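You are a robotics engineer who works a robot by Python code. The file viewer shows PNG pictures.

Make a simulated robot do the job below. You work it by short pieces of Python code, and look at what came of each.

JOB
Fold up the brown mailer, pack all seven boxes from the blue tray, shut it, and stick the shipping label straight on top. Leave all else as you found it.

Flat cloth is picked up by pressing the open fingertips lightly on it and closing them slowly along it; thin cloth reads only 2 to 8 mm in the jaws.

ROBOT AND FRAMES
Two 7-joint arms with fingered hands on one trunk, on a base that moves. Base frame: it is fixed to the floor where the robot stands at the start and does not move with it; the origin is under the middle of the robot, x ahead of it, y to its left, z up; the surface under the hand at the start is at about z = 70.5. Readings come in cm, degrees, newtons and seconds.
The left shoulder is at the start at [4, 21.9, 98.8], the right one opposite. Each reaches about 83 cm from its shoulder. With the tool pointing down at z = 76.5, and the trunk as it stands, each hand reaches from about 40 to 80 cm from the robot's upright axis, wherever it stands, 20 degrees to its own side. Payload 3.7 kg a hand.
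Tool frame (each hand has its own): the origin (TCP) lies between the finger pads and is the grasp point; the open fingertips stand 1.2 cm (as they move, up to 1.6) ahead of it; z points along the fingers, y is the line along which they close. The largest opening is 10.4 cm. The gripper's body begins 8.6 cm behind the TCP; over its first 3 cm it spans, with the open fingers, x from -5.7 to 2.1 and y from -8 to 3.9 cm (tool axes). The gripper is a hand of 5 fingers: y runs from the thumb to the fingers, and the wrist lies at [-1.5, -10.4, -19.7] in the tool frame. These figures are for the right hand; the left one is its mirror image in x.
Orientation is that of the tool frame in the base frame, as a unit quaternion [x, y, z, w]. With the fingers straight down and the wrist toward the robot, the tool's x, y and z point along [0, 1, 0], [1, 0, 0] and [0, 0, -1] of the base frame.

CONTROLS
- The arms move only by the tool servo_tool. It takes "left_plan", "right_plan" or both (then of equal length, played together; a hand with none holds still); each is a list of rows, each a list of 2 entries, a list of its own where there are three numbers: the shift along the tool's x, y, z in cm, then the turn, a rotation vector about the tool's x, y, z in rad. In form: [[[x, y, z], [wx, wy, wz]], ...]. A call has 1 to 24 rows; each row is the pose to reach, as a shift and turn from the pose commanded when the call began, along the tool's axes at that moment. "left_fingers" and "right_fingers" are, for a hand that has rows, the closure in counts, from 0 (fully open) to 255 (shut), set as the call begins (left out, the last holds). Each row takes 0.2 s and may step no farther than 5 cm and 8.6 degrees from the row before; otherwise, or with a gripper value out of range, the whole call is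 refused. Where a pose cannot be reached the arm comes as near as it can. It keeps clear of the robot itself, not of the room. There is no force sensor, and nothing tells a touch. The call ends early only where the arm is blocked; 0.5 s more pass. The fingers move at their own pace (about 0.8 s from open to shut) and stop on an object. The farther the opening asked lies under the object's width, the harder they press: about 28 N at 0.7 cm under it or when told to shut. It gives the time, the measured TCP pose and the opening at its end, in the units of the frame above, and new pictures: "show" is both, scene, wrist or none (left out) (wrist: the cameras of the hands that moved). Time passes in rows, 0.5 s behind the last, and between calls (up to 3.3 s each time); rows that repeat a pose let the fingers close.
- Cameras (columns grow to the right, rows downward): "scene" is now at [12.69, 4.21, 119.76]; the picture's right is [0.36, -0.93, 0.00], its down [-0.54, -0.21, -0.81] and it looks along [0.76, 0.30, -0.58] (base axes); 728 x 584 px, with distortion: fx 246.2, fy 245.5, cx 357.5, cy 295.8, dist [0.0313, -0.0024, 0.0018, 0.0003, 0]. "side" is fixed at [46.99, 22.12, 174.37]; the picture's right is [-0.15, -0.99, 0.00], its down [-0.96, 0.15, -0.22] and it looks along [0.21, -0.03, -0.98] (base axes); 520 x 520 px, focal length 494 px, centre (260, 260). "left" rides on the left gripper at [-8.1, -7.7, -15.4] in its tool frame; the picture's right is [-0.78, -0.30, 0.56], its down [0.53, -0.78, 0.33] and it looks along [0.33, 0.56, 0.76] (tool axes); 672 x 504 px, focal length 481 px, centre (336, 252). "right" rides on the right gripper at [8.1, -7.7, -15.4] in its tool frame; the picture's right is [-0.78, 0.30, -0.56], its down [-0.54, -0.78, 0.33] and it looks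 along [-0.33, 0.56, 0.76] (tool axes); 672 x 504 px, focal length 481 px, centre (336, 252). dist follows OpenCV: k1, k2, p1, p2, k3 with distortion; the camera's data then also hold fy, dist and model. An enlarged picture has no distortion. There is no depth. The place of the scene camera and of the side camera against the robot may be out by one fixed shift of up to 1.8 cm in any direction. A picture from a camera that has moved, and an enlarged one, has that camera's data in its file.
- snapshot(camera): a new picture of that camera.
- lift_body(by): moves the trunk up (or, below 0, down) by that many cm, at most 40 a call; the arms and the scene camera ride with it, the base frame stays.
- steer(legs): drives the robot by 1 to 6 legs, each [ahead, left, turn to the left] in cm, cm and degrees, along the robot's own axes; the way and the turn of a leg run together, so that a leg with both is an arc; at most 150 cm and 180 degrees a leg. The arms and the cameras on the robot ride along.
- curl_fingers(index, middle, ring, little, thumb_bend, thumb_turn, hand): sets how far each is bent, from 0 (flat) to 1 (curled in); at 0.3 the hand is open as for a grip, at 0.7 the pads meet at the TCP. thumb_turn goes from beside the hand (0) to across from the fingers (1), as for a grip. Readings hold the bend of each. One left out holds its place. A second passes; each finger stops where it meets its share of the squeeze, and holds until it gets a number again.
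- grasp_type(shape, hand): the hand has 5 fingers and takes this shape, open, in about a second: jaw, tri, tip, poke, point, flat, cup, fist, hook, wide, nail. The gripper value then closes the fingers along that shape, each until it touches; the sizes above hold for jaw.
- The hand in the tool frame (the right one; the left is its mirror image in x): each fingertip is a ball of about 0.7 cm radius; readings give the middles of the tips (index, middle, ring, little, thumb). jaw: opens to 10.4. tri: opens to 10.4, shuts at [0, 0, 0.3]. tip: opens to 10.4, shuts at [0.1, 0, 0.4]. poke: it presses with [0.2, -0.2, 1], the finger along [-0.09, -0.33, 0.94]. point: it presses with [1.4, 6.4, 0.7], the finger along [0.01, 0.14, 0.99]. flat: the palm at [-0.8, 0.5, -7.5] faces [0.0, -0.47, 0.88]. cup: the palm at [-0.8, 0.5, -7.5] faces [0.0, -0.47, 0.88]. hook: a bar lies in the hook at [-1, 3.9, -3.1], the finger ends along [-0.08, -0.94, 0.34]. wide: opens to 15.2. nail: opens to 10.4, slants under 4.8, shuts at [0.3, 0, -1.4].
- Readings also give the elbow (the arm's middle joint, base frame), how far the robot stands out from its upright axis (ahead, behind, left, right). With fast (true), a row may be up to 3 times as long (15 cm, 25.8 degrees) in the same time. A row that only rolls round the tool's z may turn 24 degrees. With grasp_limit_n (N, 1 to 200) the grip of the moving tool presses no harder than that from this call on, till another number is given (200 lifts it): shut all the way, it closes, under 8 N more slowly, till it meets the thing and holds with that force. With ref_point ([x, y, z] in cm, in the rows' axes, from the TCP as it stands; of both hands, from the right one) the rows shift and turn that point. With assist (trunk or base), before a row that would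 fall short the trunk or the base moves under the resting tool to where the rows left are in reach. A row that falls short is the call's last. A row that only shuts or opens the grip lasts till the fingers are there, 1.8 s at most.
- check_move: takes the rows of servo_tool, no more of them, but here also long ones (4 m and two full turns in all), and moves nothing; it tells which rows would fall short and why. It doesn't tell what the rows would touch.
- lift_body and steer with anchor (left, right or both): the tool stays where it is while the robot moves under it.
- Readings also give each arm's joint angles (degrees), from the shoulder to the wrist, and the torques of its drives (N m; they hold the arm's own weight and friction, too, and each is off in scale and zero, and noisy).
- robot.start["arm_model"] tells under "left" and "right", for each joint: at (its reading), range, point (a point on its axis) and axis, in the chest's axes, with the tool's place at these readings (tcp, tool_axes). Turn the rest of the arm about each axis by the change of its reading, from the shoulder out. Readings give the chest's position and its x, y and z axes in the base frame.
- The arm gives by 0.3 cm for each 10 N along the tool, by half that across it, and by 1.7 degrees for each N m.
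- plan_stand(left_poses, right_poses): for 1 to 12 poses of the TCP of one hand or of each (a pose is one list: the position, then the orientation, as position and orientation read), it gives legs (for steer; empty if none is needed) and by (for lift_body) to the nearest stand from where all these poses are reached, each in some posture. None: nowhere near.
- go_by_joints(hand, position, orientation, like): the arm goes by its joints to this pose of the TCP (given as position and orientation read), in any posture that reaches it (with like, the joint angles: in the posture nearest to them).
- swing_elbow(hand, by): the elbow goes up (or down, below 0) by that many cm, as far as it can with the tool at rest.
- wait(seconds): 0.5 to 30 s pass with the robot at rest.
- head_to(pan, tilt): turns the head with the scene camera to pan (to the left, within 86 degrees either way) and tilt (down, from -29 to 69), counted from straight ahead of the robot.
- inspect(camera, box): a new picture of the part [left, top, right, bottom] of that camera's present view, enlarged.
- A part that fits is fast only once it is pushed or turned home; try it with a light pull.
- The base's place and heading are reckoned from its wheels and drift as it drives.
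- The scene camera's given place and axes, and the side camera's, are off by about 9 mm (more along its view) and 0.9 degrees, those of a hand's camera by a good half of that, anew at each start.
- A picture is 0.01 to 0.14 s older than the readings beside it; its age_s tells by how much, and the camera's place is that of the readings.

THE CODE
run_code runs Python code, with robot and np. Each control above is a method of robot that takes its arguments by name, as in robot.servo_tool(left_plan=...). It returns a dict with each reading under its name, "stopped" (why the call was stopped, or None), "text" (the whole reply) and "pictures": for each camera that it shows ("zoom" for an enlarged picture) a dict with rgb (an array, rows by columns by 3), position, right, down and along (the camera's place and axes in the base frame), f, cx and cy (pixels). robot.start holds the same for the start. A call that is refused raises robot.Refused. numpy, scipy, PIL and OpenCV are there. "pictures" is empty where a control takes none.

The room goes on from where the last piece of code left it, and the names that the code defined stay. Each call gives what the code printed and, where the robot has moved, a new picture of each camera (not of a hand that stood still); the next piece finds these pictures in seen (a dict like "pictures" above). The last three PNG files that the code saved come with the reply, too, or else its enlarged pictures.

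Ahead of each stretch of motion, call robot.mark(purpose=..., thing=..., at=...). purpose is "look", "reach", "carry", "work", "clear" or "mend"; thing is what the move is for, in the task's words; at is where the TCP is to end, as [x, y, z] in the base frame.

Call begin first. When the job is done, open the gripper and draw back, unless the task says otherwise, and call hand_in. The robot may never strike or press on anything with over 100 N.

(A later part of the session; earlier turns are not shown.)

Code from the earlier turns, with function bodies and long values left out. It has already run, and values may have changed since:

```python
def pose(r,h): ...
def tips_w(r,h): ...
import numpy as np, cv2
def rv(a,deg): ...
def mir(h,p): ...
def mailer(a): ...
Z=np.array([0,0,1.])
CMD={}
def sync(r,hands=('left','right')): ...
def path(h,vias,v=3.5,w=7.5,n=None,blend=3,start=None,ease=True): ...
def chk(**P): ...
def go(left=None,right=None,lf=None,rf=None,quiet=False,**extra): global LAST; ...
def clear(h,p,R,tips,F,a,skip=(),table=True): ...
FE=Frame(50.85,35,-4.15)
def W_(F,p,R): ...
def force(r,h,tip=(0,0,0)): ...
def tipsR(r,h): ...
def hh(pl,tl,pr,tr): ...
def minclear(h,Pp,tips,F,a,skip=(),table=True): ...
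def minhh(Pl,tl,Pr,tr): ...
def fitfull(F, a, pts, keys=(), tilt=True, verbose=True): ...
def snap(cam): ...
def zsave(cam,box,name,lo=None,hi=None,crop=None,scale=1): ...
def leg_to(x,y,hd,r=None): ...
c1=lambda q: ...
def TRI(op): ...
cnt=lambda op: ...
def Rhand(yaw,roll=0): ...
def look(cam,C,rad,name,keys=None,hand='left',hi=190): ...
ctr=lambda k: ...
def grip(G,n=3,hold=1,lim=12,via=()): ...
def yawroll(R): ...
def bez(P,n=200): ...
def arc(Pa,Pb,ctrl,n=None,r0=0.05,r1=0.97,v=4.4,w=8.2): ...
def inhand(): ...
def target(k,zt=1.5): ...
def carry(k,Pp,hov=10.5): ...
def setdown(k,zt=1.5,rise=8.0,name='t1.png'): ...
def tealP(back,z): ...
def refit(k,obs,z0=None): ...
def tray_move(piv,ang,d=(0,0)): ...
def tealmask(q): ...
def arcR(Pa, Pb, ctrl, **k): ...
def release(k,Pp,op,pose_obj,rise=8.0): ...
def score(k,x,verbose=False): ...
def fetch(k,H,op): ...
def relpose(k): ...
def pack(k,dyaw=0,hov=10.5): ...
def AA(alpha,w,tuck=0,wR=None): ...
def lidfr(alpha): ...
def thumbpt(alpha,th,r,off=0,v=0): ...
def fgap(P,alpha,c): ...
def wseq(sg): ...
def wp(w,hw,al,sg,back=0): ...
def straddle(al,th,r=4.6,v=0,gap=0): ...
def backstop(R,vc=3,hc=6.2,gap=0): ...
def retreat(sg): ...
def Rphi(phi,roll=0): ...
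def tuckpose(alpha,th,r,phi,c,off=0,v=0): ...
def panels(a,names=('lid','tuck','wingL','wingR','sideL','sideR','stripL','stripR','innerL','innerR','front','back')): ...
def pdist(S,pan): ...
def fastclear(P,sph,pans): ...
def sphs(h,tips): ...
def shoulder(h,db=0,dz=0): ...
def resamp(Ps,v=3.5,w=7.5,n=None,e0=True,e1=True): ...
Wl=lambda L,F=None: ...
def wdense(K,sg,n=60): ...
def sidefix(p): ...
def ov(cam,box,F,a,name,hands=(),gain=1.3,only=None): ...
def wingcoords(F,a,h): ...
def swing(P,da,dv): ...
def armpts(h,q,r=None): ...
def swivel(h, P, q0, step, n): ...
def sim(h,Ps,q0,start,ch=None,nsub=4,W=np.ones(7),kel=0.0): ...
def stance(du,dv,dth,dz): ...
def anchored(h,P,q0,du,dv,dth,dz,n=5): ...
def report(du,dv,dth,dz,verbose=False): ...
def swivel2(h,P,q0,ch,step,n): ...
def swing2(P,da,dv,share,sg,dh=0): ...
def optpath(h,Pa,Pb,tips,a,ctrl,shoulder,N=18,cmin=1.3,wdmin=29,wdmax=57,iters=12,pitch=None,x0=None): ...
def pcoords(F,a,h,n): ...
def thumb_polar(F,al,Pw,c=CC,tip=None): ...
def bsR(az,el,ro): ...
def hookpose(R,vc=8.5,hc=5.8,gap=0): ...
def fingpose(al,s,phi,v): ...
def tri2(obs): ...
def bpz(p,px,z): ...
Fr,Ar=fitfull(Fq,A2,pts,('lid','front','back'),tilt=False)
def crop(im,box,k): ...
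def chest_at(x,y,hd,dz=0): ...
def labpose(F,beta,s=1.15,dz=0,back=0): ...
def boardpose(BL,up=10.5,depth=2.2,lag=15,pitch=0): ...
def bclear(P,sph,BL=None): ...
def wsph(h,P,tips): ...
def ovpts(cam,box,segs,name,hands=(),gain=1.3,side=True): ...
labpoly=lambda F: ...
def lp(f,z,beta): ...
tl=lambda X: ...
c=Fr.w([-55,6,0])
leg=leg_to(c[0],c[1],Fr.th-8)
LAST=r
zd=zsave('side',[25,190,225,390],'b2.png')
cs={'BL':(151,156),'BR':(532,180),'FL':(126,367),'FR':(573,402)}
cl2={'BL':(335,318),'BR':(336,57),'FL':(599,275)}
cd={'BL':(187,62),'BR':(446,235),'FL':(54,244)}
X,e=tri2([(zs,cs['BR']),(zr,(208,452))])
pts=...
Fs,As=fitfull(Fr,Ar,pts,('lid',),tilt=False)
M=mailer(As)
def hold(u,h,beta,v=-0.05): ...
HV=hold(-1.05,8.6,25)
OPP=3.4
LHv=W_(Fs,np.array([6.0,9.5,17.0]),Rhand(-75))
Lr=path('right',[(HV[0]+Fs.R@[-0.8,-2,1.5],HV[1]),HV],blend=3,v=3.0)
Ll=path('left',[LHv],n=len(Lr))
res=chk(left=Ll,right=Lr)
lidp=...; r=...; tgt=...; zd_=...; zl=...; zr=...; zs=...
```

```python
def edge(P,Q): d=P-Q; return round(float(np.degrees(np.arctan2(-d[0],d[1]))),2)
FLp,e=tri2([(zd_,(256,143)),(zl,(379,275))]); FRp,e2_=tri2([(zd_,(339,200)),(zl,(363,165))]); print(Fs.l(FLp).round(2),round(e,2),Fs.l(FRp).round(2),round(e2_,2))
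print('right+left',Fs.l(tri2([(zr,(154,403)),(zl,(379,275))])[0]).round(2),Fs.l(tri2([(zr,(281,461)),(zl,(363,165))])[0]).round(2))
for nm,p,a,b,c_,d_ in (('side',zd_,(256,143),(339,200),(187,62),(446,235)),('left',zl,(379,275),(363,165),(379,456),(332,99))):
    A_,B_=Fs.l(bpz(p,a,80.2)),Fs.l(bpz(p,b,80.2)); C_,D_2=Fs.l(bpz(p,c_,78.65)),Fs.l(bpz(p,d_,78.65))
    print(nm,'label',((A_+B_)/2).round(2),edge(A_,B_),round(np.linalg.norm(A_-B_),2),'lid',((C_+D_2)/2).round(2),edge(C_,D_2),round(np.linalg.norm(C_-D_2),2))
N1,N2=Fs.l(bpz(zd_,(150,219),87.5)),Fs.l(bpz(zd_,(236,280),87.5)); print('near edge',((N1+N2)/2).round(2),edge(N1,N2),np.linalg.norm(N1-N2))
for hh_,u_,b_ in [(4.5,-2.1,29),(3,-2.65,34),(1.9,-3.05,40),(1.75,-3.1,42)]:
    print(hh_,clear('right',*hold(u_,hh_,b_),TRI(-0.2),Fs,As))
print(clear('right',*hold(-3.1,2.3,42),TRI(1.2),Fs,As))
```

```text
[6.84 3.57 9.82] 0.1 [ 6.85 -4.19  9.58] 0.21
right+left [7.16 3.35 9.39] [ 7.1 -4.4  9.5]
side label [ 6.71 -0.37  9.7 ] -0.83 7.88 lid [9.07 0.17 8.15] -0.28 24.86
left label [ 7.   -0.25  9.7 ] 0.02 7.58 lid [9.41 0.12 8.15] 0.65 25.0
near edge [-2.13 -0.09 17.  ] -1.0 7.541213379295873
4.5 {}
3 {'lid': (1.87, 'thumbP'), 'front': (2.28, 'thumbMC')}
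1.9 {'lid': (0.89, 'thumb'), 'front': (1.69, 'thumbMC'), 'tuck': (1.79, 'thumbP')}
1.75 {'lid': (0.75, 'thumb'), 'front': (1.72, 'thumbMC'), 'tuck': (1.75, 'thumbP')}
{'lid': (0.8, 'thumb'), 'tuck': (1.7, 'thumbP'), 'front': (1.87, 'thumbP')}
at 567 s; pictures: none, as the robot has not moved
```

```python
def hold(u,h,beta,v=0.27,yaw=0.6): return W_(Fs,np.array([u,v,7.95+h]),rv(Z,yaw)@Rphi(90-beta))
Lr=[hold(-1.4,8.0,25),hold(-1.47,7.0,25),hold(-1.98,5.8,27),hold(-2.52,4.5,30),hold(-3.05,3.1,34),hold(-3.4,2.1,37),hold(-3.5,1.75,38)]
res=chk(right=Lr)
if 'every row' in res['text']:
    robot.mark(purpose='carry',thing='shipping label onto the mailer lid',at=list(np.round(Lr[-1][0],1)))
    r=go(right=Lr,quiet=True); print(r['stopped'],r['right_gripper_width'],r['right_fingertips'],(pose(r,'right')[0]-Lr[-1][0]).round(2))
    zd_=ovpts('side',[65,215,185,335],[tgt(Fs),lidp(Fs)],'b2.png'); zl=ovpts('left',[320,20,672,330],[tgt(Fs),lidp(Fs)],'b3.png'); zr=zsave('right',[130,230,460,480],'b1.png')
```

```text
every row is in reach
right fingertips at the last pose, as now bent (base frame): [[65.9, 49.1, 80.5], [64.8, 47.9, 80.5], [59.3, 50.6, 84.0], [58.1, 50.1, 84.2], [64.8, 49.0, 79.7]]
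TEXT: ["right joints allow a turn about the tool's z of: [110.0, -120.0]"]
None 0.0 [[0.87, 0.4, 0.28], [-0.91, 0.53, 0.3], [-2.51, -0.41, -6.53], [-3.66, -0.58, -7.01], [0.04, -0.62, 0.17]] [-0.06 -0.17  0.09]
at 569 s; pictures: scene, right, side, b2.png, b3.png, b1.png
```

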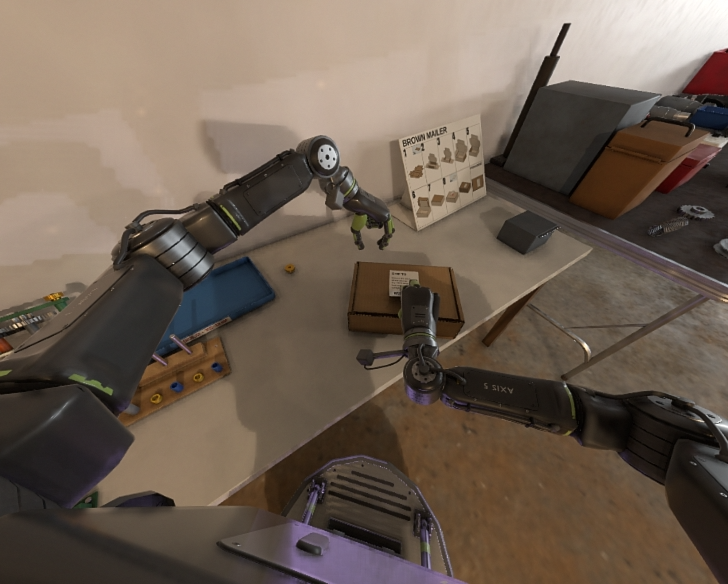

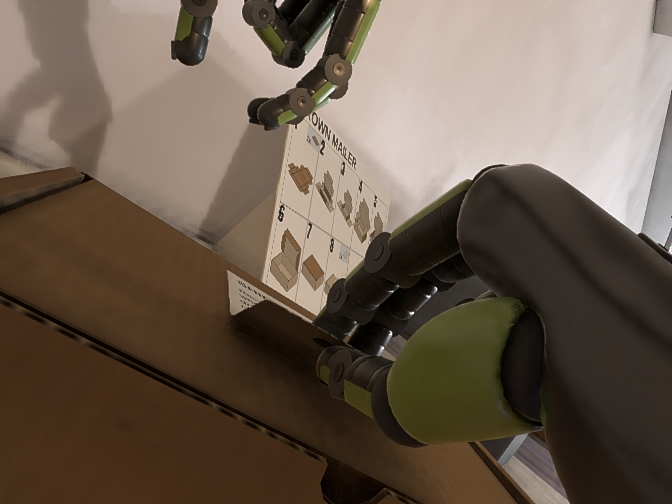

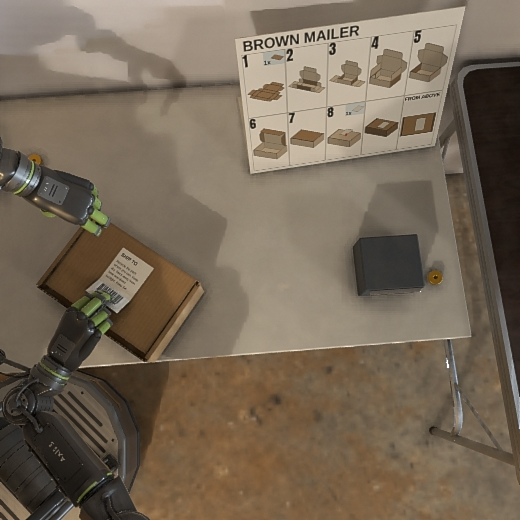

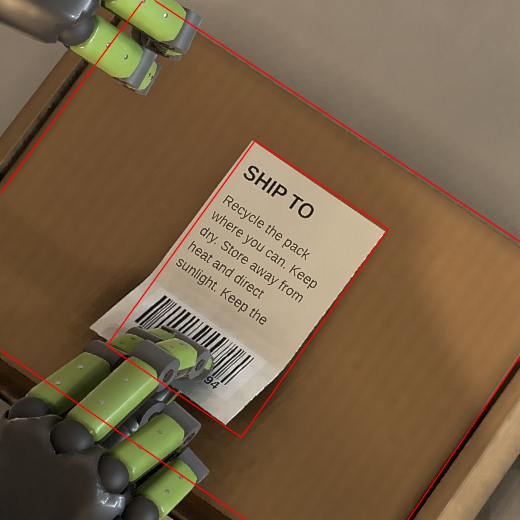

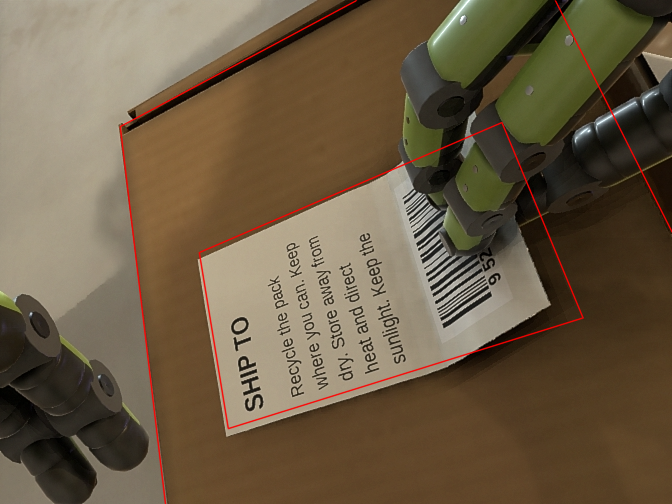

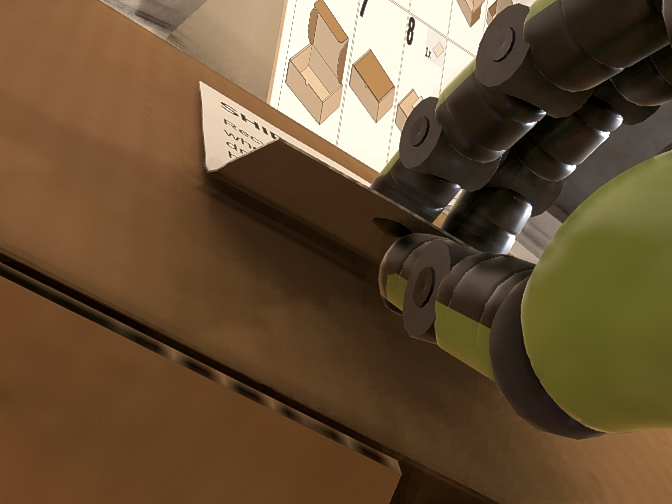

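```python
LPr=W_(Fs,np.array([4.3,0.05,8.75]),Rhand(-75))
Ll=path('left',[(LPr[0]+Fs.R@[0,1.0,4.5],LPr[1]),(LPr[0]+[0,0,0.8],LPr[1])],blend=2.5,v=3.0)+[LPr]
print(len(Ll),minhh(Ll,TRI(OPP),[CMD['right']],TRI(0)),Fs.l(LPr[0]+mir('left',TRI(OPP))[[0,1,4]]@LPr[1].T).round(2).tolist(),force(LAST,'left')[0].round(1))
res=chk(left=Ll)
if 'every row' in res['text']:
    robot.mark(purpose='work',thing='press the shipping label onto the lid',at=list(np.round(LPr[0],1)))
    r=go(left=Ll,quiet=True); print(r['stopped'],r['left_fingertips'],(pose(r,'left')[0]-LPr[0]).round(2),force(r,'left')[0].round(1),Fs.l(tips_w(r,'left')).round(2)[[0,1,4]].tolist())
    zr=zsave('right',[130,130,460,380],'b1.png')
```

```text
7 (4.9, 'thumbP', 'index', 6) [[4.0, -2.51, 8.4], [5.79, -2.04, 8.35], [3.68, 2.37, 8.5]] [-1.9 -1.7 -5.2]
every row is in reach
left fingertips at the last pose, as now bent (base frame): [[68.7, 41.8, 78.7], [70.3, 41.0, 78.7], [73.1, 43.0, 84.6], [74.2, 42.6, 85.3], [71.8, 45.7, 78.8]]
TEXT: ["left joints allow a turn about the tool's z of: [30.0, -140.0]"]
None [[-0.94, 2.27, 0.32], [0.84, 2.23, 0.37], [2.53, -0.67, -5.5], [3.57, -0.84, -6.17], [-0.07, -2.52, 0.32]] [-0.04 -0.21  0.61] [-0.5  0.1  7.4] [[4.09, -2.56, 9.05], [5.8, -2.07, 9.01], [3.7, 2.29, 9.02]]
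at 571 s; pictures: scene, left, side, b1.png
```

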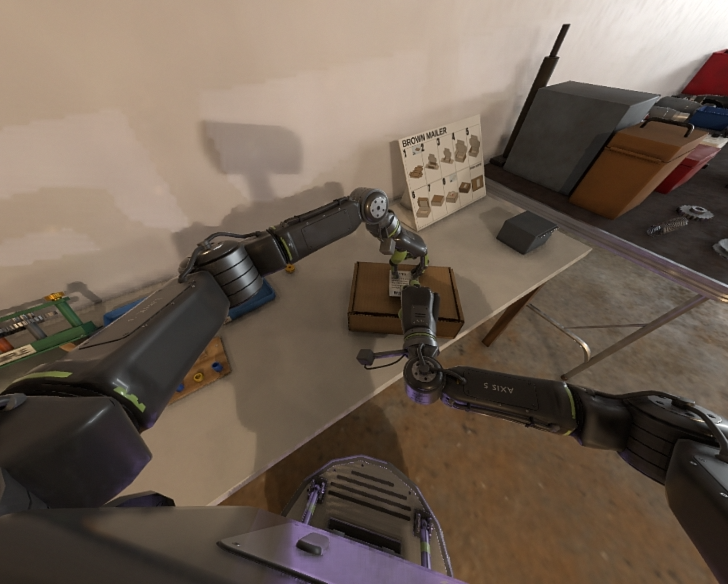

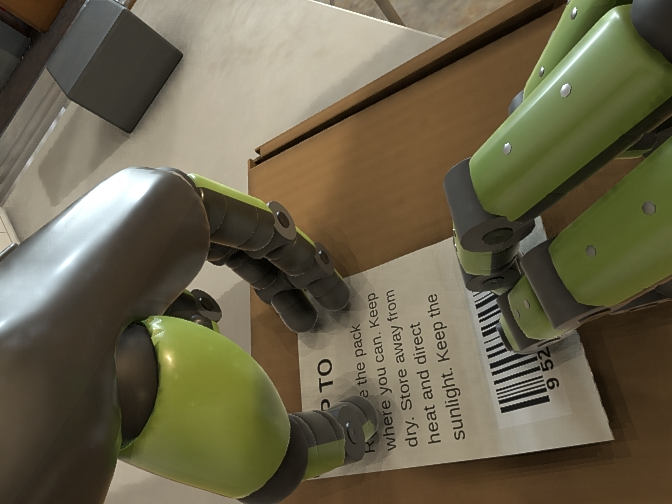

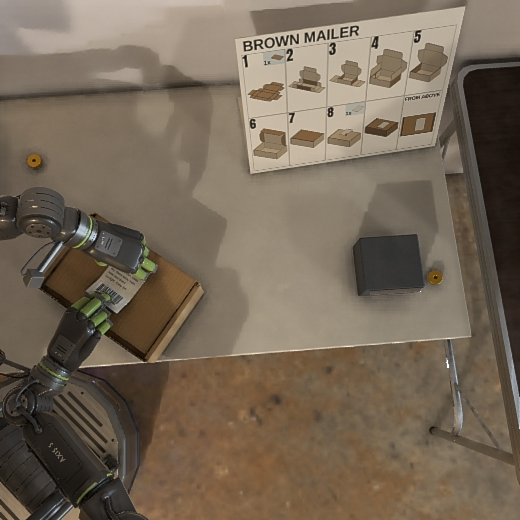

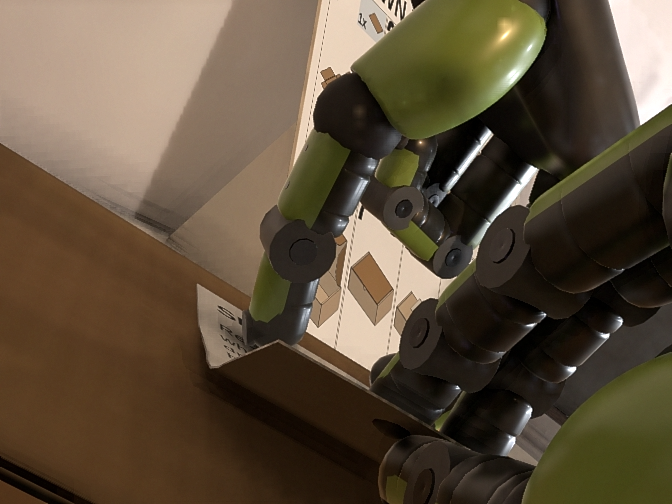

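```python
Lr=[hold(-3.5,2.0,38),hold(-4.2,2.15,38),hold(-5.8,2.2,38),hold(-7.8,2.9,38),hold(-9.5,4.6,38,v=-1.2),hold(-10.5,6.8,38,v=-4),hold(-11,8.8,38,v=-7.5),hold(-11,10,38,v=-10.5),hold(-11,10.3,38,v=-12)]
print(minclear('right',Lr,TRI(1.5),Fs,As),minhh([CMD['left']],TRI(OPP),Lr,TRI(1.5)),np.r_[sim('right',Lr,LAST['right_joint angles'],CMD['right'],nsub=2)[-1]].round(0))
res=chk(right=Lr)
if 'every row' in res['text']:
    robot.mark(purpose='clear',thing='shipping label',at=list(np.round(Lr[-1][0],1)))
    r=go(right=Lr,rf=cnt(1.5),grasp_limit_n=200,quiet=True); print(r['stopped'],r['right_gripper_width'])
    zl=ovpts('left',[280,180,672,504],[tgt(Fs),lidp(Fs)],'b3.png'); zs=ovpts('scene',[335,235,485,355],[tgt(Fs),lidp(Fs)],'b1.png')
```

```text
{'front': (0.33, 'thumbP', 2), 'lid': (0.35, 'thumb', 0), 'tuck': (0.83, 'thumb', 2)} (4.5, 'thumbP', 'index', 0) [ 58.  53. -96. 136. -36. -78.  97.  10.  43.  97.]
every row is in reach
right fingertips at the last pose, as now bent (base frame): [[52.1, 45.1, 89.1], [50.9, 43.8, 89.1], [45.5, 46.6, 92.6], [44.3, 46.0, 92.7], [50.9, 45.1, 88.2]]
TEXT: ["right joints allow a turn about the tool's z of: [100.0, -100.0]"]
None 1.77
at 574 s; pictures: scene, right, side, b3.png, b1.png
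```

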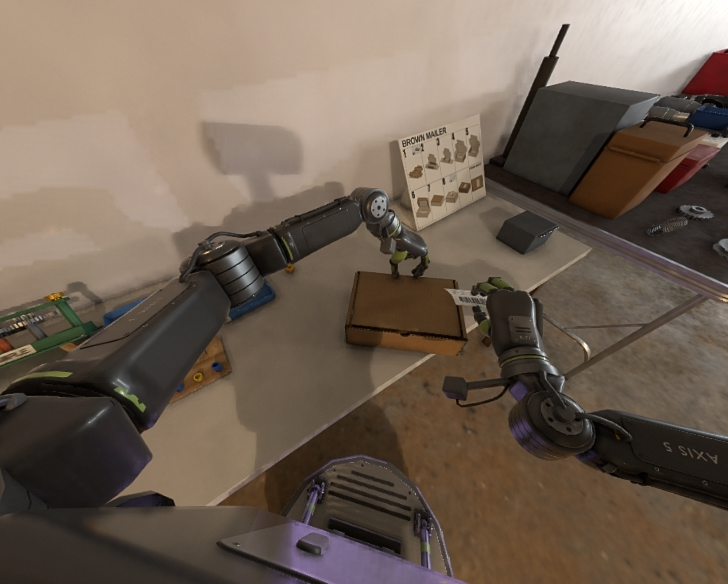

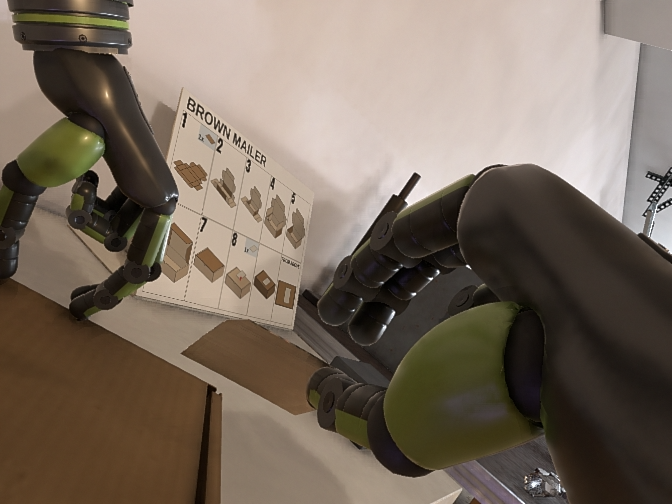

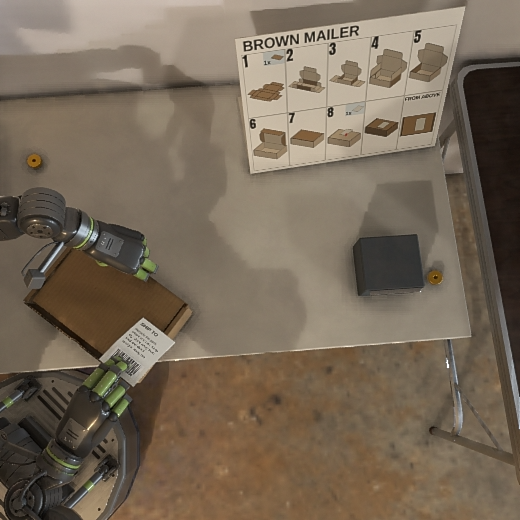

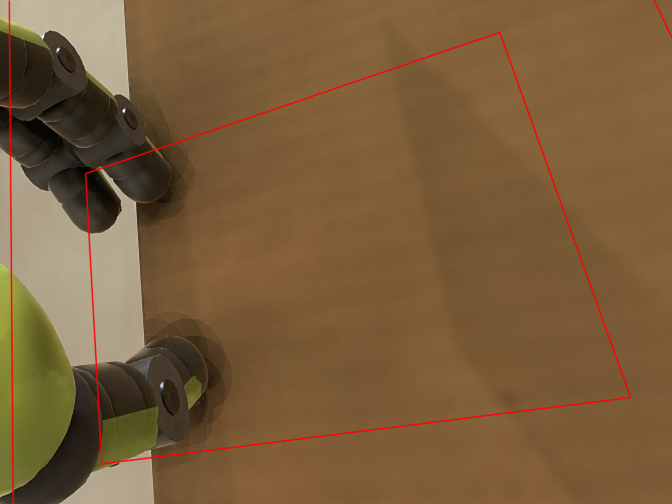

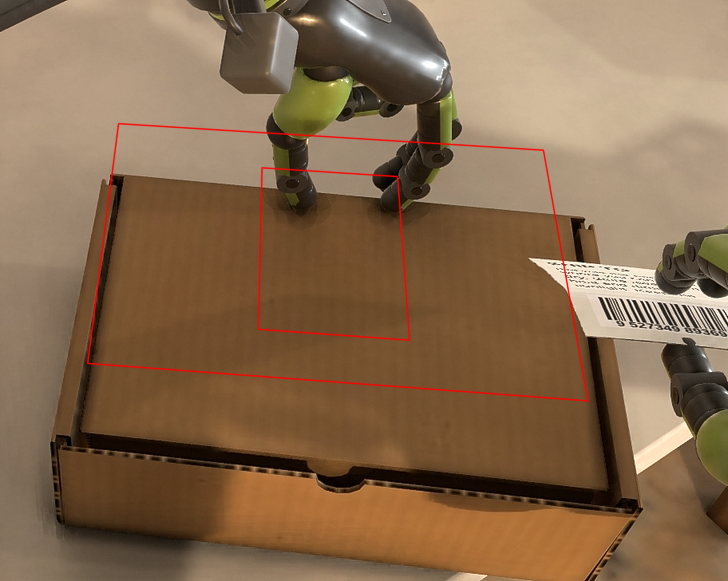

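```python
zr=zsave('right',[160,270,420,465],'b1.png',lo=10,hi=170); zs2=zsave('scene',[435,265,525,337],'b2.png'); zd=sidefix(zsave('side',[85,305,190,410],'b3.png'))
print(LAST['right_fingertips'],force(LAST,'left')[0].round(1),Fs.l(tips_w(LAST,'left')).round(2)[[0,1,4]].tolist())
```

```text
[[0.84, 1.51, 0.44], [-0.8, 1.51, 0.42], [-2.48, -0.73, -5.49], [-3.6, -0.85, -6.26], [-0.01, -1.56, 0.19]] [-1.9 -0.2  7.6] [[4.08, -2.91, 8.82], [5.8, -2.46, 8.89], [3.83, 2.13, 8.9]]
at 574 s; pictures: b1.png, b2.png, b3.png
```

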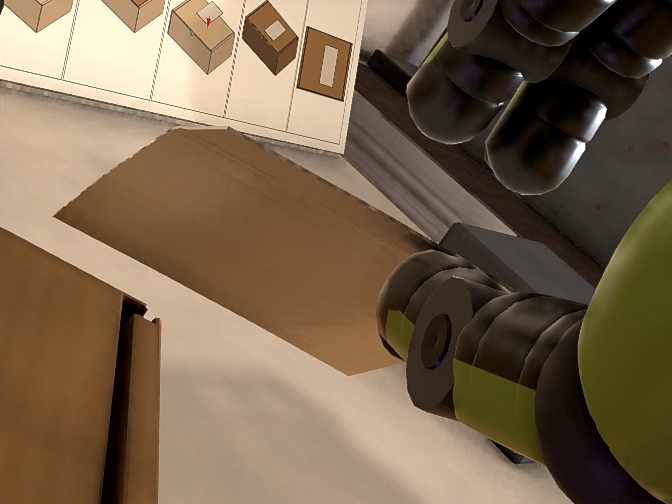

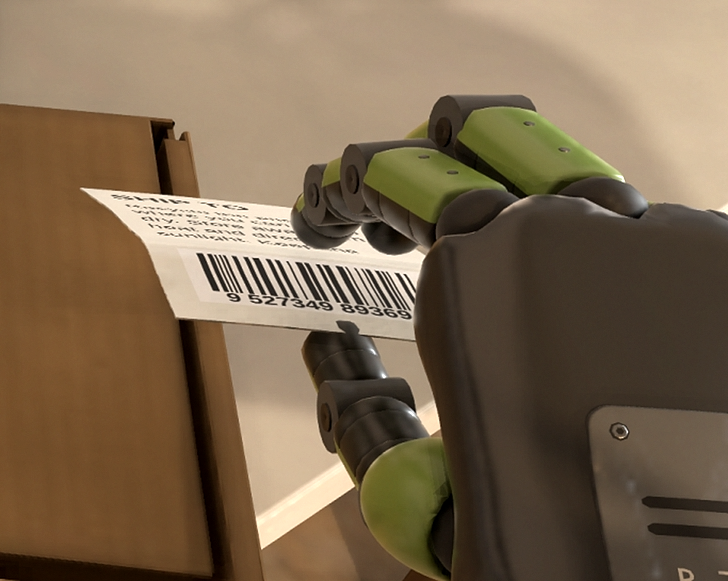

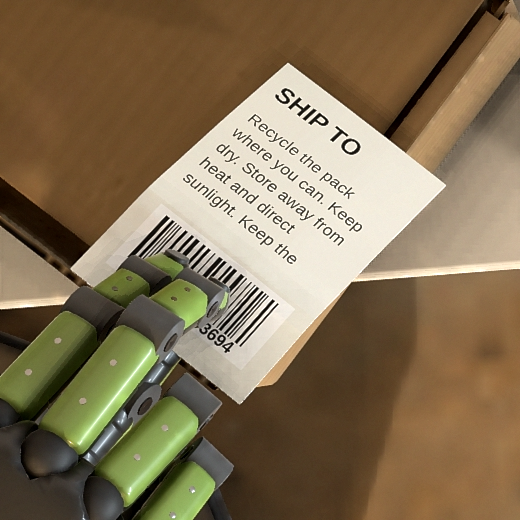

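```python
Pm=pose(LAST,'right'); tl=lambda X:(X-Pm[0])@Pm[1]
X,e=tri2([(zs2,(327,417)),(zr,(437,343))]); print('IP disc',tl(X).round(2),round(e,2))
obs={'FL':[(zs2,(81,188)),(zr,(54,215)),(zd,(288,63))],'NL':[(zs2,(175,318)),(zr,(228,127)),(zd,(72,268))],'kinkL':[(zs2,(143,240)),(zr,(172,129)),(zd,(148,187))],'FR':[(zr,(349,376)),(zd,(446,185))]}
for n,o in obs.items():
    X,e=tri2(o); X2,e2_=tri2(o[:2]); print(n,Fs.l(X).round(2),round(e,2),'tool',tl(X).round(2),'| two',tl(X2).round(2),round(e2_,2))
print('thumb',Fs.l(tips_w(LAST,'right')[4]).round(2))
z1=zsave('right',[285,335,385,410],'b1.png',lo=10,hi=150); z2=zsave('scene',[462,292,498,321],'b2.png'); zs=zsave('scene',[330,255,485,375],'b3.png')
```

```text
IP disc [ 0.47 -3.04 -1.67] 0.13
FL [-2.59 -8.78 11.76] 0.24 tool [ 3.32 -0.09 10.68] | two [ 3.24 -0.07 10.94] 0.21
NL [-12.18  -8.23  17.74] 0.21 tool [ 3.93 -1.29 -0.55] | two [ 3.83 -1.26 -0.27] 0.17
kinkL [-8.63 -8.39 16.38] 0.24 tool [ 3.74 -0.18  3.08] | two [ 3.6  -0.12  3.55] 0.17
FR [ -3.01 -16.3   11.69] 0.06 tool [-4.2  -0.44 10.36] | two [-4.2  -0.44 10.36] 0.06
thumb [-11.73 -12.17  17.07]
at 574 s; pictures: b1.png, b2.png, b3.png
```

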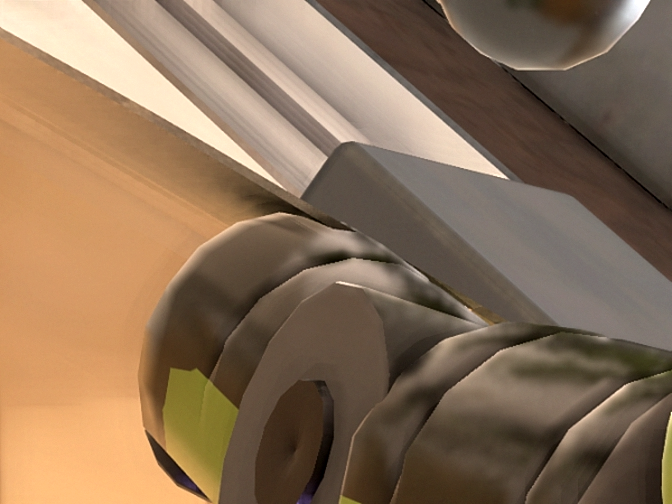

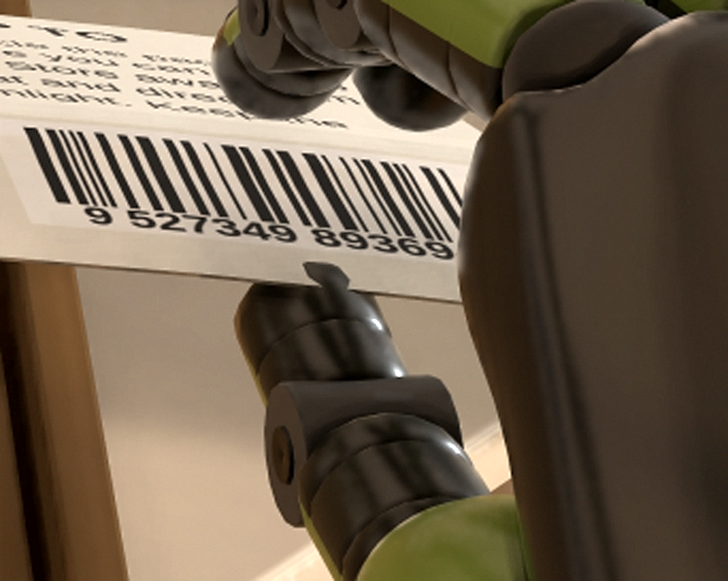

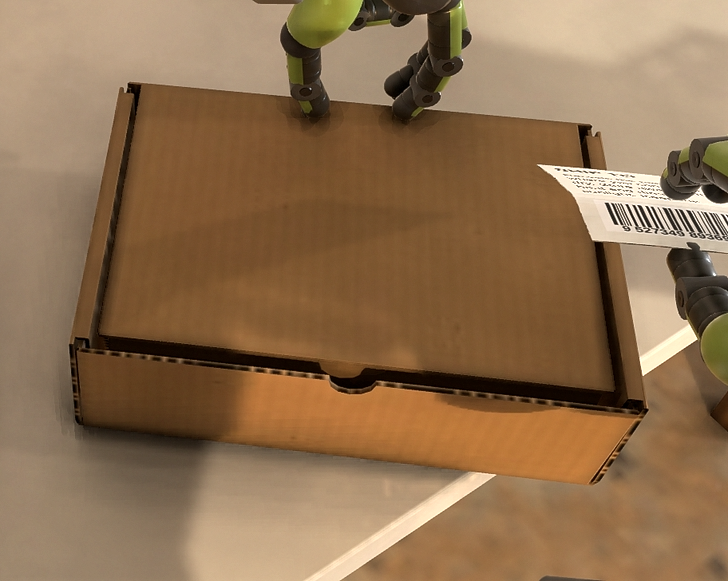

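```python
cs={'BL':(142,85),'BR':(578,124),'FL':(99,334),'FR':(615,391)}; zl=snap('left'); zr=snap('right')
pts=[(zs,'lid',(16.55,12.25),cs['BL']),(zs,'lid',(16.55,-12.25),cs['BR']),(zs,'lid',(33.65,12.25),cs['FL']),(zs,'lid',(33.65,-12.25),cs['FR']),(zr,'lid',(16.55,-12.25),(207,384)),
(zs,'sideL',(-8.75,13.35),(77,424)),(zs,'sideR',(-8.75,-13.35),(594,484))]
Ft,At=fitfull(Fs,As,pts,(),tilt=False); print(Fs.l(Ft.o),Ft.th-Fs.th,FE.l(Ft.w(np.array([[-8.75,-13.35,0],[0,0,0]]))),Ft.l(tips_w(LAST,'left')).round(2)[[0,1,4]].tolist())
Fi=Ft
LFL,LFR,LNL=np.array([3.3,-0.09,10.75]),np.array([-4.2,-0.44,10.4]),np.array([3.9,-1.28,-0.45]); LFM=(LFL+LFR)/2
def hold2(u,h,beta,v,yaw): return W_(Ft,np.array([u,v,7.95+h]),rv(Z,yaw)@Rphi(90-beta))
P=hold2(0,0,38,0,3.3); a,b=Ft.l(P[0]+P[1]@LFL),Ft.l(P[0]+P[1]@LFR); print(a.round(2),b.round(2),edge(a,b),Ft.l(P[0]+P[1]@LNL).round(2))
off=(a+b)/2-[0,0,7.95]; HV=hold2(6.5-off[0],0.25+1.6-off[2],38,-off[1],3.3); print(Ft.l(HV[0]).round(2))
LHv=W_(Ft,np.array([7.0,9.0,17.0]),Rhand(-85))
Ll=path('left',[(CMD['left'][0]+[0,0,4],CMD['left'][1]),LHv],blend=3,n=9); Lr=[CMD['right']]+path('right',[(HV[0]+Ft.R@[-0.8,-2,1.2],HV[1]),HV],blend=3,n=8)
print(minhh(Ll,TRI(OPP),Lr,TRI(1.8)),[Ft.l(P[0]+P[1]@LFM).round(1).tolist() for P in Lr],[Ft.l(P[0]).round(1).tolist() for P in Ll])
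print(np.r_[sim('right',Lr,LAST['right_joint angles'],CMD['right'],nsub=2)[-1]].round(0)); res=chk(left=Ll,right=Lr)
```

```text
{'x': 63.82, 'y': 49.23, 'th': -44.39} res [0.08 0.14 0.11 0.13 0.36 0.12 0.08]
[-4.5  -0.42  0.  ] -2.1124208862128597 [[-3.4  10.59  0.  ]
 [11.9  15.13  0.  ]] [[8.67, -2.17, 8.82], [10.37, -1.65, 8.89], [8.23, 2.86, 8.9]]
[8.21 3.78 1.26] [ 8.15 -3.74  1.2 ] -0.45 [-1.37  3.83  7.22]
[-1.68 -0.02 16.52]
(6.6, 'indexM', 'index', 8) [[2.1, -11.9, 11.5], [2.4, -11.0, 11.5], [3.0, -9.4, 11.4], [3.7, -7.6, 11.3], [4.3, -5.8, 11.2], [5.0, -4.0, 11.1], [5.6, -2.2, 10.8], [6.2, -0.8, 10.3], [6.5, -0.0, 9.8]] [[8.8, 0.8, 9.6], [8.8, 0.8, 11.0], [8.6, 1.4, 12.6], [8.4, 2.7, 13.7], [8.1, 4.1, 14.5], [7.7, 5.6, 15.2], [7.4, 7.0, 16.0], [7.2, 8.3, 16.6], [7.0, 9.0, 17.0]]
[ 58.  27. -94. 120. -33. -85.  91.  23.  45.  93.]
every row is in reach
left fingertips at the last pose, as now bent (base frame): [[72.8, 49.3, 87.0], [74.2, 48.2, 87.0], [77.4, 49.5, 92.9], [78.3, 48.9, 93.6], [76.7, 52.5, 87.1]]
right fingertips at the last pose, as now bent (base frame): [[64.0, 50.0, 88.1], [62.9, 48.8, 88.1], [57.2, 51.5, 90.0], [56.1, 51.1, 90.3], [61.9, 50.9, 85.7]]
at 574 s; pictures: scene, side
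```

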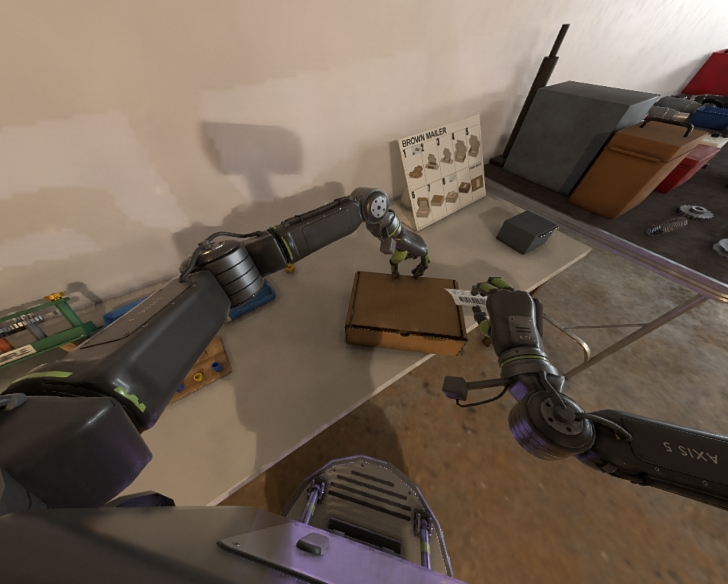

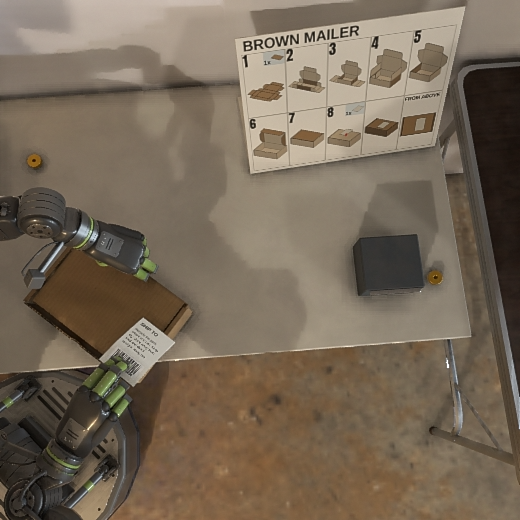

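```python
robot.mark(purpose='mend',thing='shipping label (it stayed on the thumb; lay it on the lid again)',at=list(np.round(HV[0],1)))
r=go(left=Ll,right=Lr,quiet=True); print(r['stopped'],r['right_gripper_width'],(pose(r,'right')[0]-HV[0]).round(2))
zs=ovpts('scene',[330,245,485,375],[tgt(Ft),lidp(Ft)],'b1.png'); zd_=ovpts('side',[15,215,205,405],[tgt(Ft),lidp(Ft)],'b2.png'); zl=ovpts('left',[0,0,672,504],[tgt(Ft),lidp(Ft)],'b3.png'); zr=snap('right')
```

```text
TEXT: ["left joints allow a turn about the tool's z of: [40.0, -190.0]", "right joints allow a turn about the tool's z of: [90.0, -120.0]"]
None 1.54 [-0.14 -0.05  0.13]
at 577 s; pictures: scene, right, left, side, b1.png, b2.png, b3.png
```

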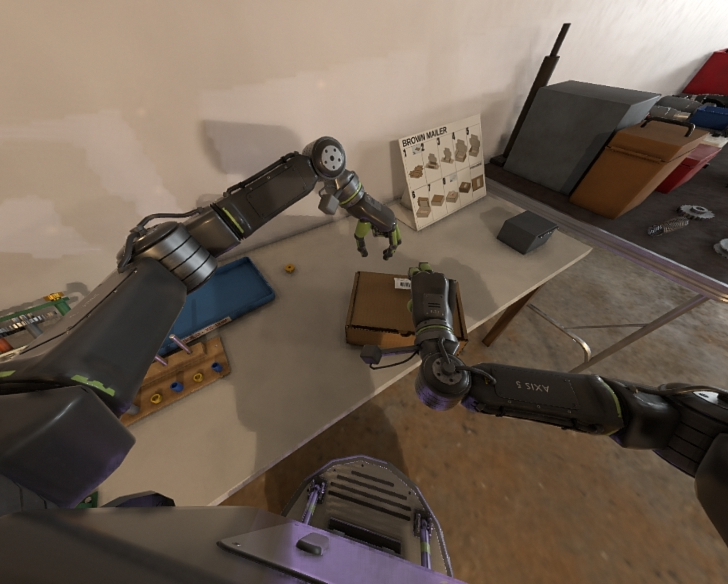

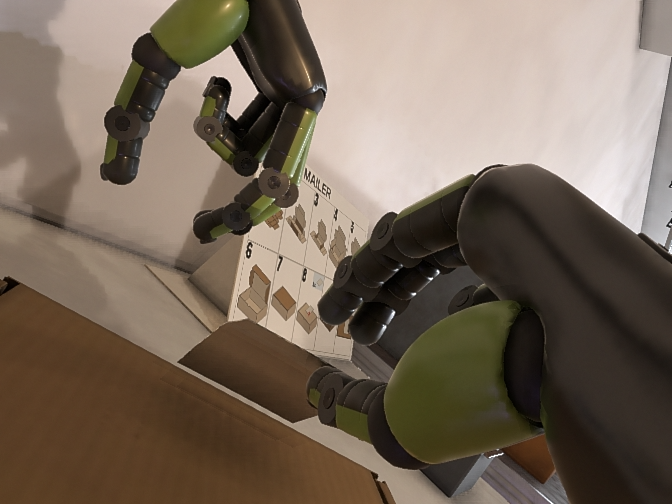

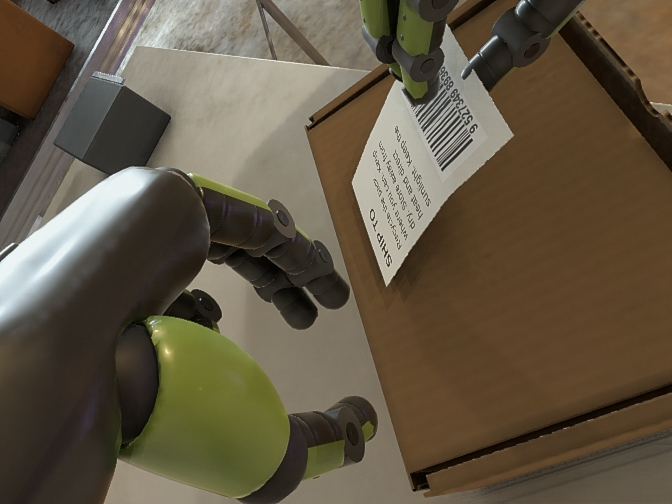

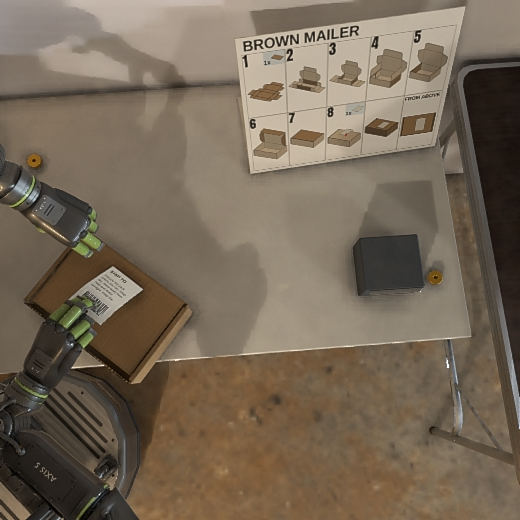

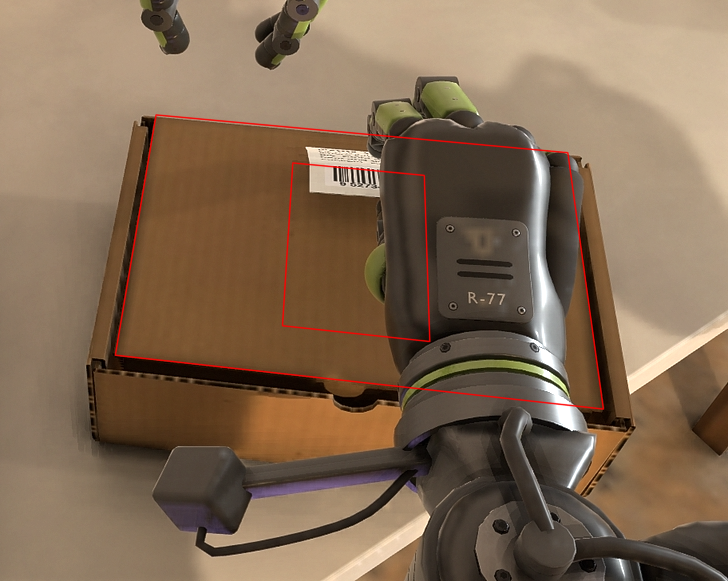

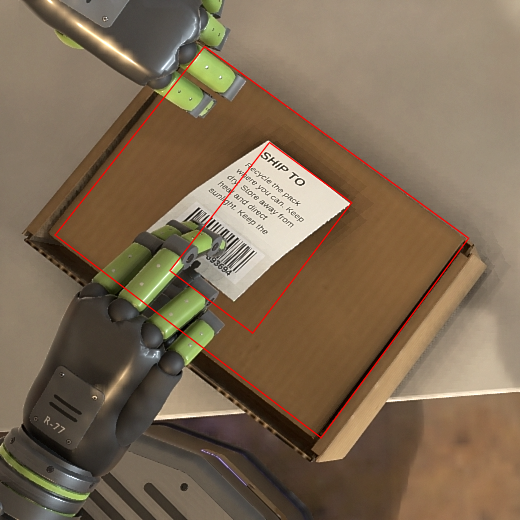

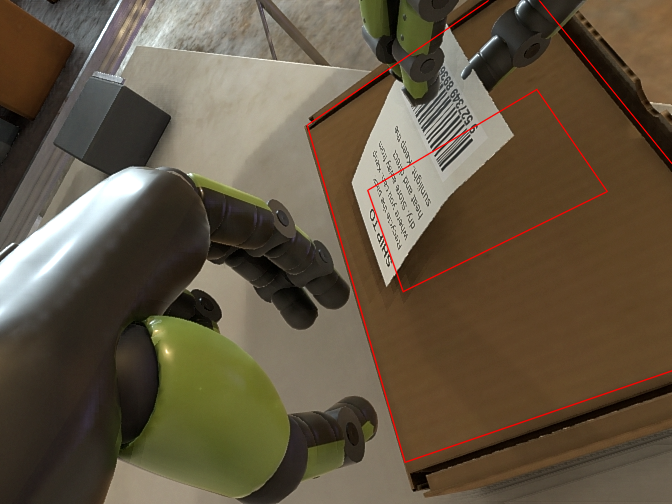

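```python
FLp,e=tri2([(zd_,(268,140)),(zl,(387,286))]); FRp,e2_=tri2([(zd_,(351,206)),(zl,(352,180))]); NLp,e3_=tri2([(zd_,(147,232)),(zl,(514,135))]); print(Ft.l(FLp).round(2),round(e,2),Ft.l(FRp).round(2),round(e2_,2),Ft.l(NLp).round(2),round(e3_,2))
hz=(FLp[2]+FRp[2])/2
for nm,p,a,b,c_,d_ in (('side',zd_,(268,140),(351,206),(205,48),(466,238)),('left',zl,(387,286),(352,180),(411,473),(305,129))):
    A_,B_=Ft.l(bpz(p,a,hz)),Ft.l(bpz(p,b,hz)); C_,D_2=Ft.l(bpz(p,c_,78.65)),Ft.l(bpz(p,d_,78.65))
    print(nm,'label',((A_+B_)/2).round(2),edge(A_,B_),round(np.linalg.norm(A_-B_),2),'lid',((C_+D_2)/2).round(2),edge(C_,D_2),round(np.linalg.norm(C_-D_2),2))
N1,N2=Ft.l(bpz(zd_,(147,232),NLp[2])),Ft.l(bpz(zd_,(234,302),NLp[2])); print('near edge',((N1+N2)/2).round(2),edge(N1,N2),np.linalg.norm(N1-N2),'thumb',Ft.l(tips_w(LAST,'right')[4]).round(2))
z1=zsave('left',[420,15,540,105],'b1.png',lo=5,hi=170); z2=zsave('side',[60,255,160,355],'b2.png')
```

```text
[6.71 3.6  9.3 ] 0.15 [ 6.54 -4.23  9.38] 0.28 [-2.67  3.76 15.7 ] 0.19
side label [ 6.43 -0.4   9.34] -2.19 7.84 lid [9.25 0.01 8.15] -0.08 24.26
left label [ 6.83 -0.26  9.34] -0.1 7.86 lid [9.43 0.36 8.15] 0.94 24.9
near edge [-2.97 -0.06 15.7 ] -1.7 7.611124933161335 thumb [-2.49 -0.24 15.14]
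at 577 s; pictures: b1.png, b2.png
```

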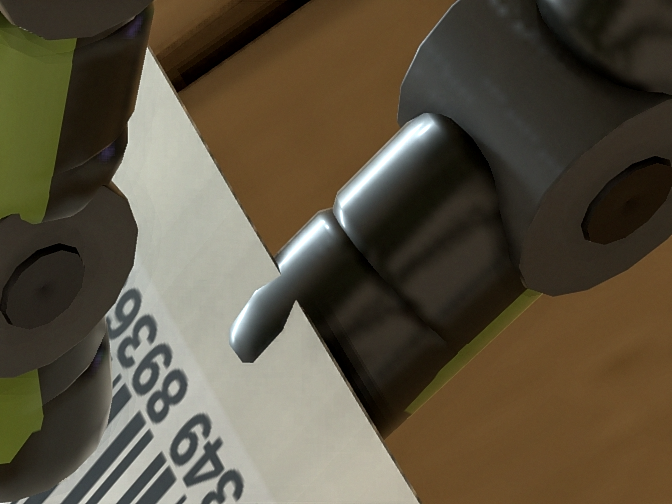

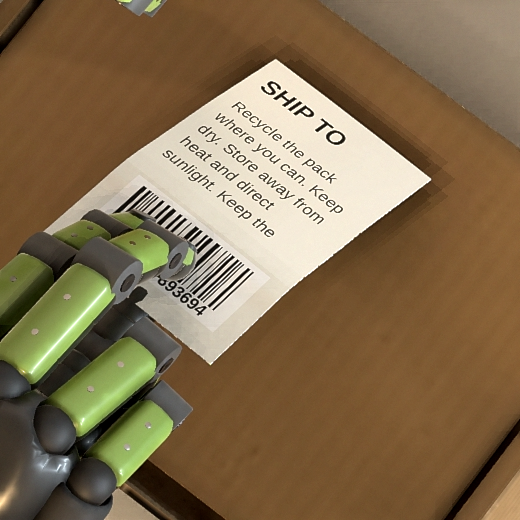

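```python
Pm=pose(LAST,'right'); Et=np.array([0,-1.25,-0.4]); E0=Ft.l(CMD['right'][0]+CMD['right'][1]@Et); print(E0.round(2))
def holdE(u,z,beta,v=E0[1]+0.12,yaw=4.9):
    R=rv(Z,yaw)@Rphi(90-beta); return W_(Ft,np.array([u,v,z])-R@Et,R)
du=E0[0]+2.8; dz=E0[2]-15.7+0.05; print(du,dz)
Lr=[holdE(u+du,z+dz,b) for u,z,b in [(-2.9,15.3,38),(-2.92,14.55,38),(-3.6,13.3,39.5),(-4.05,12,41.5),(-4.28,10.8,44),(-4.36,10.15,45.5),(-4.38,9.95,46)]]
TRr_=tipsR(LAST,'right'); print(clear('right',*Lr[-1],TRr_,Ft,At),Ft.l(Lr[-1][0]+TRr_@Lr[-1][1].T).round(2)[[0,1,4]].tolist())
def lpress(u,extra=0,v=0.05): return W_(Ft,np.array([u,v,8.75-0.039*(4.3-u)-extra]),Rhand(-85))
for u in (2.4,2.0,1.6,1.2): print(u,hh(lpress(u,-0.6),TRI(OPP),Lr[-1],TRr_))
res=chk(right=Lr)
if 'every row' in res['text']:
    robot.mark(purpose='carry',thing='shipping label onto the mailer lid',at=list(np.round(Lr[-1][0],1)))
    r=go(right=Lr,quiet=True); print(r['stopped'],r['right_gripper_width'],r['right_fingertips'],(pose(r,'right')[0]-Lr[-1][0]).round(2))
    zd_=ovpts('side',[50,235,175,360],[tgt(Ft),lidp(Ft)],'b2.png'); zl=ovpts('left',[300,20,672,330],[tgt(Ft),lidp(Ft)],'b3.png'); zr=zsave('right',[130,230,460,480],'b1.png')
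```

```text
[-2.77 -0.08 15.78]
0.034597843351043434 0.13069409939647086
{'lid': (0.96, 'thumb'), 'tuck': (1.98, 'thumbP'), 'front': (2.2, 'thumbP')} [[-1.86, 1.09, 11.39], [-1.73, -0.54, 11.41], [-4.11, 0.01, 9.26]]
2.4 (2.4, 'palm', 'middleM')
2.0 (2.0, 'palm', 'middleP')
1.6 (1.6, 'palm', 'middleP')
1.2 (1.3, 'palm', 'middleP')
every row is in reach
right fingertips at the last pose, as now bent (base frame): [[63.1, 51.1, 82.0], [62.1, 49.9, 82.0], [56.6, 52.3, 84.8], [55.5, 51.8, 85.1], [60.8, 52.0, 80.0]]
TEXT: ["right joints allow a turn about the tool's z of: [90.0, -120.0]"]
None 1.62 [[0.84, 1.51, 0.44], [-0.8, 1.51, 0.42], [-2.48, -0.73, -5.49], [-3.6, -0.85, -6.26], [-0.05, -1.65, 0.35]] [-0.16 -0.17  0.12]
at 579 s; pictures: scene, right, side, b2.png, b3.png, b1.png
```

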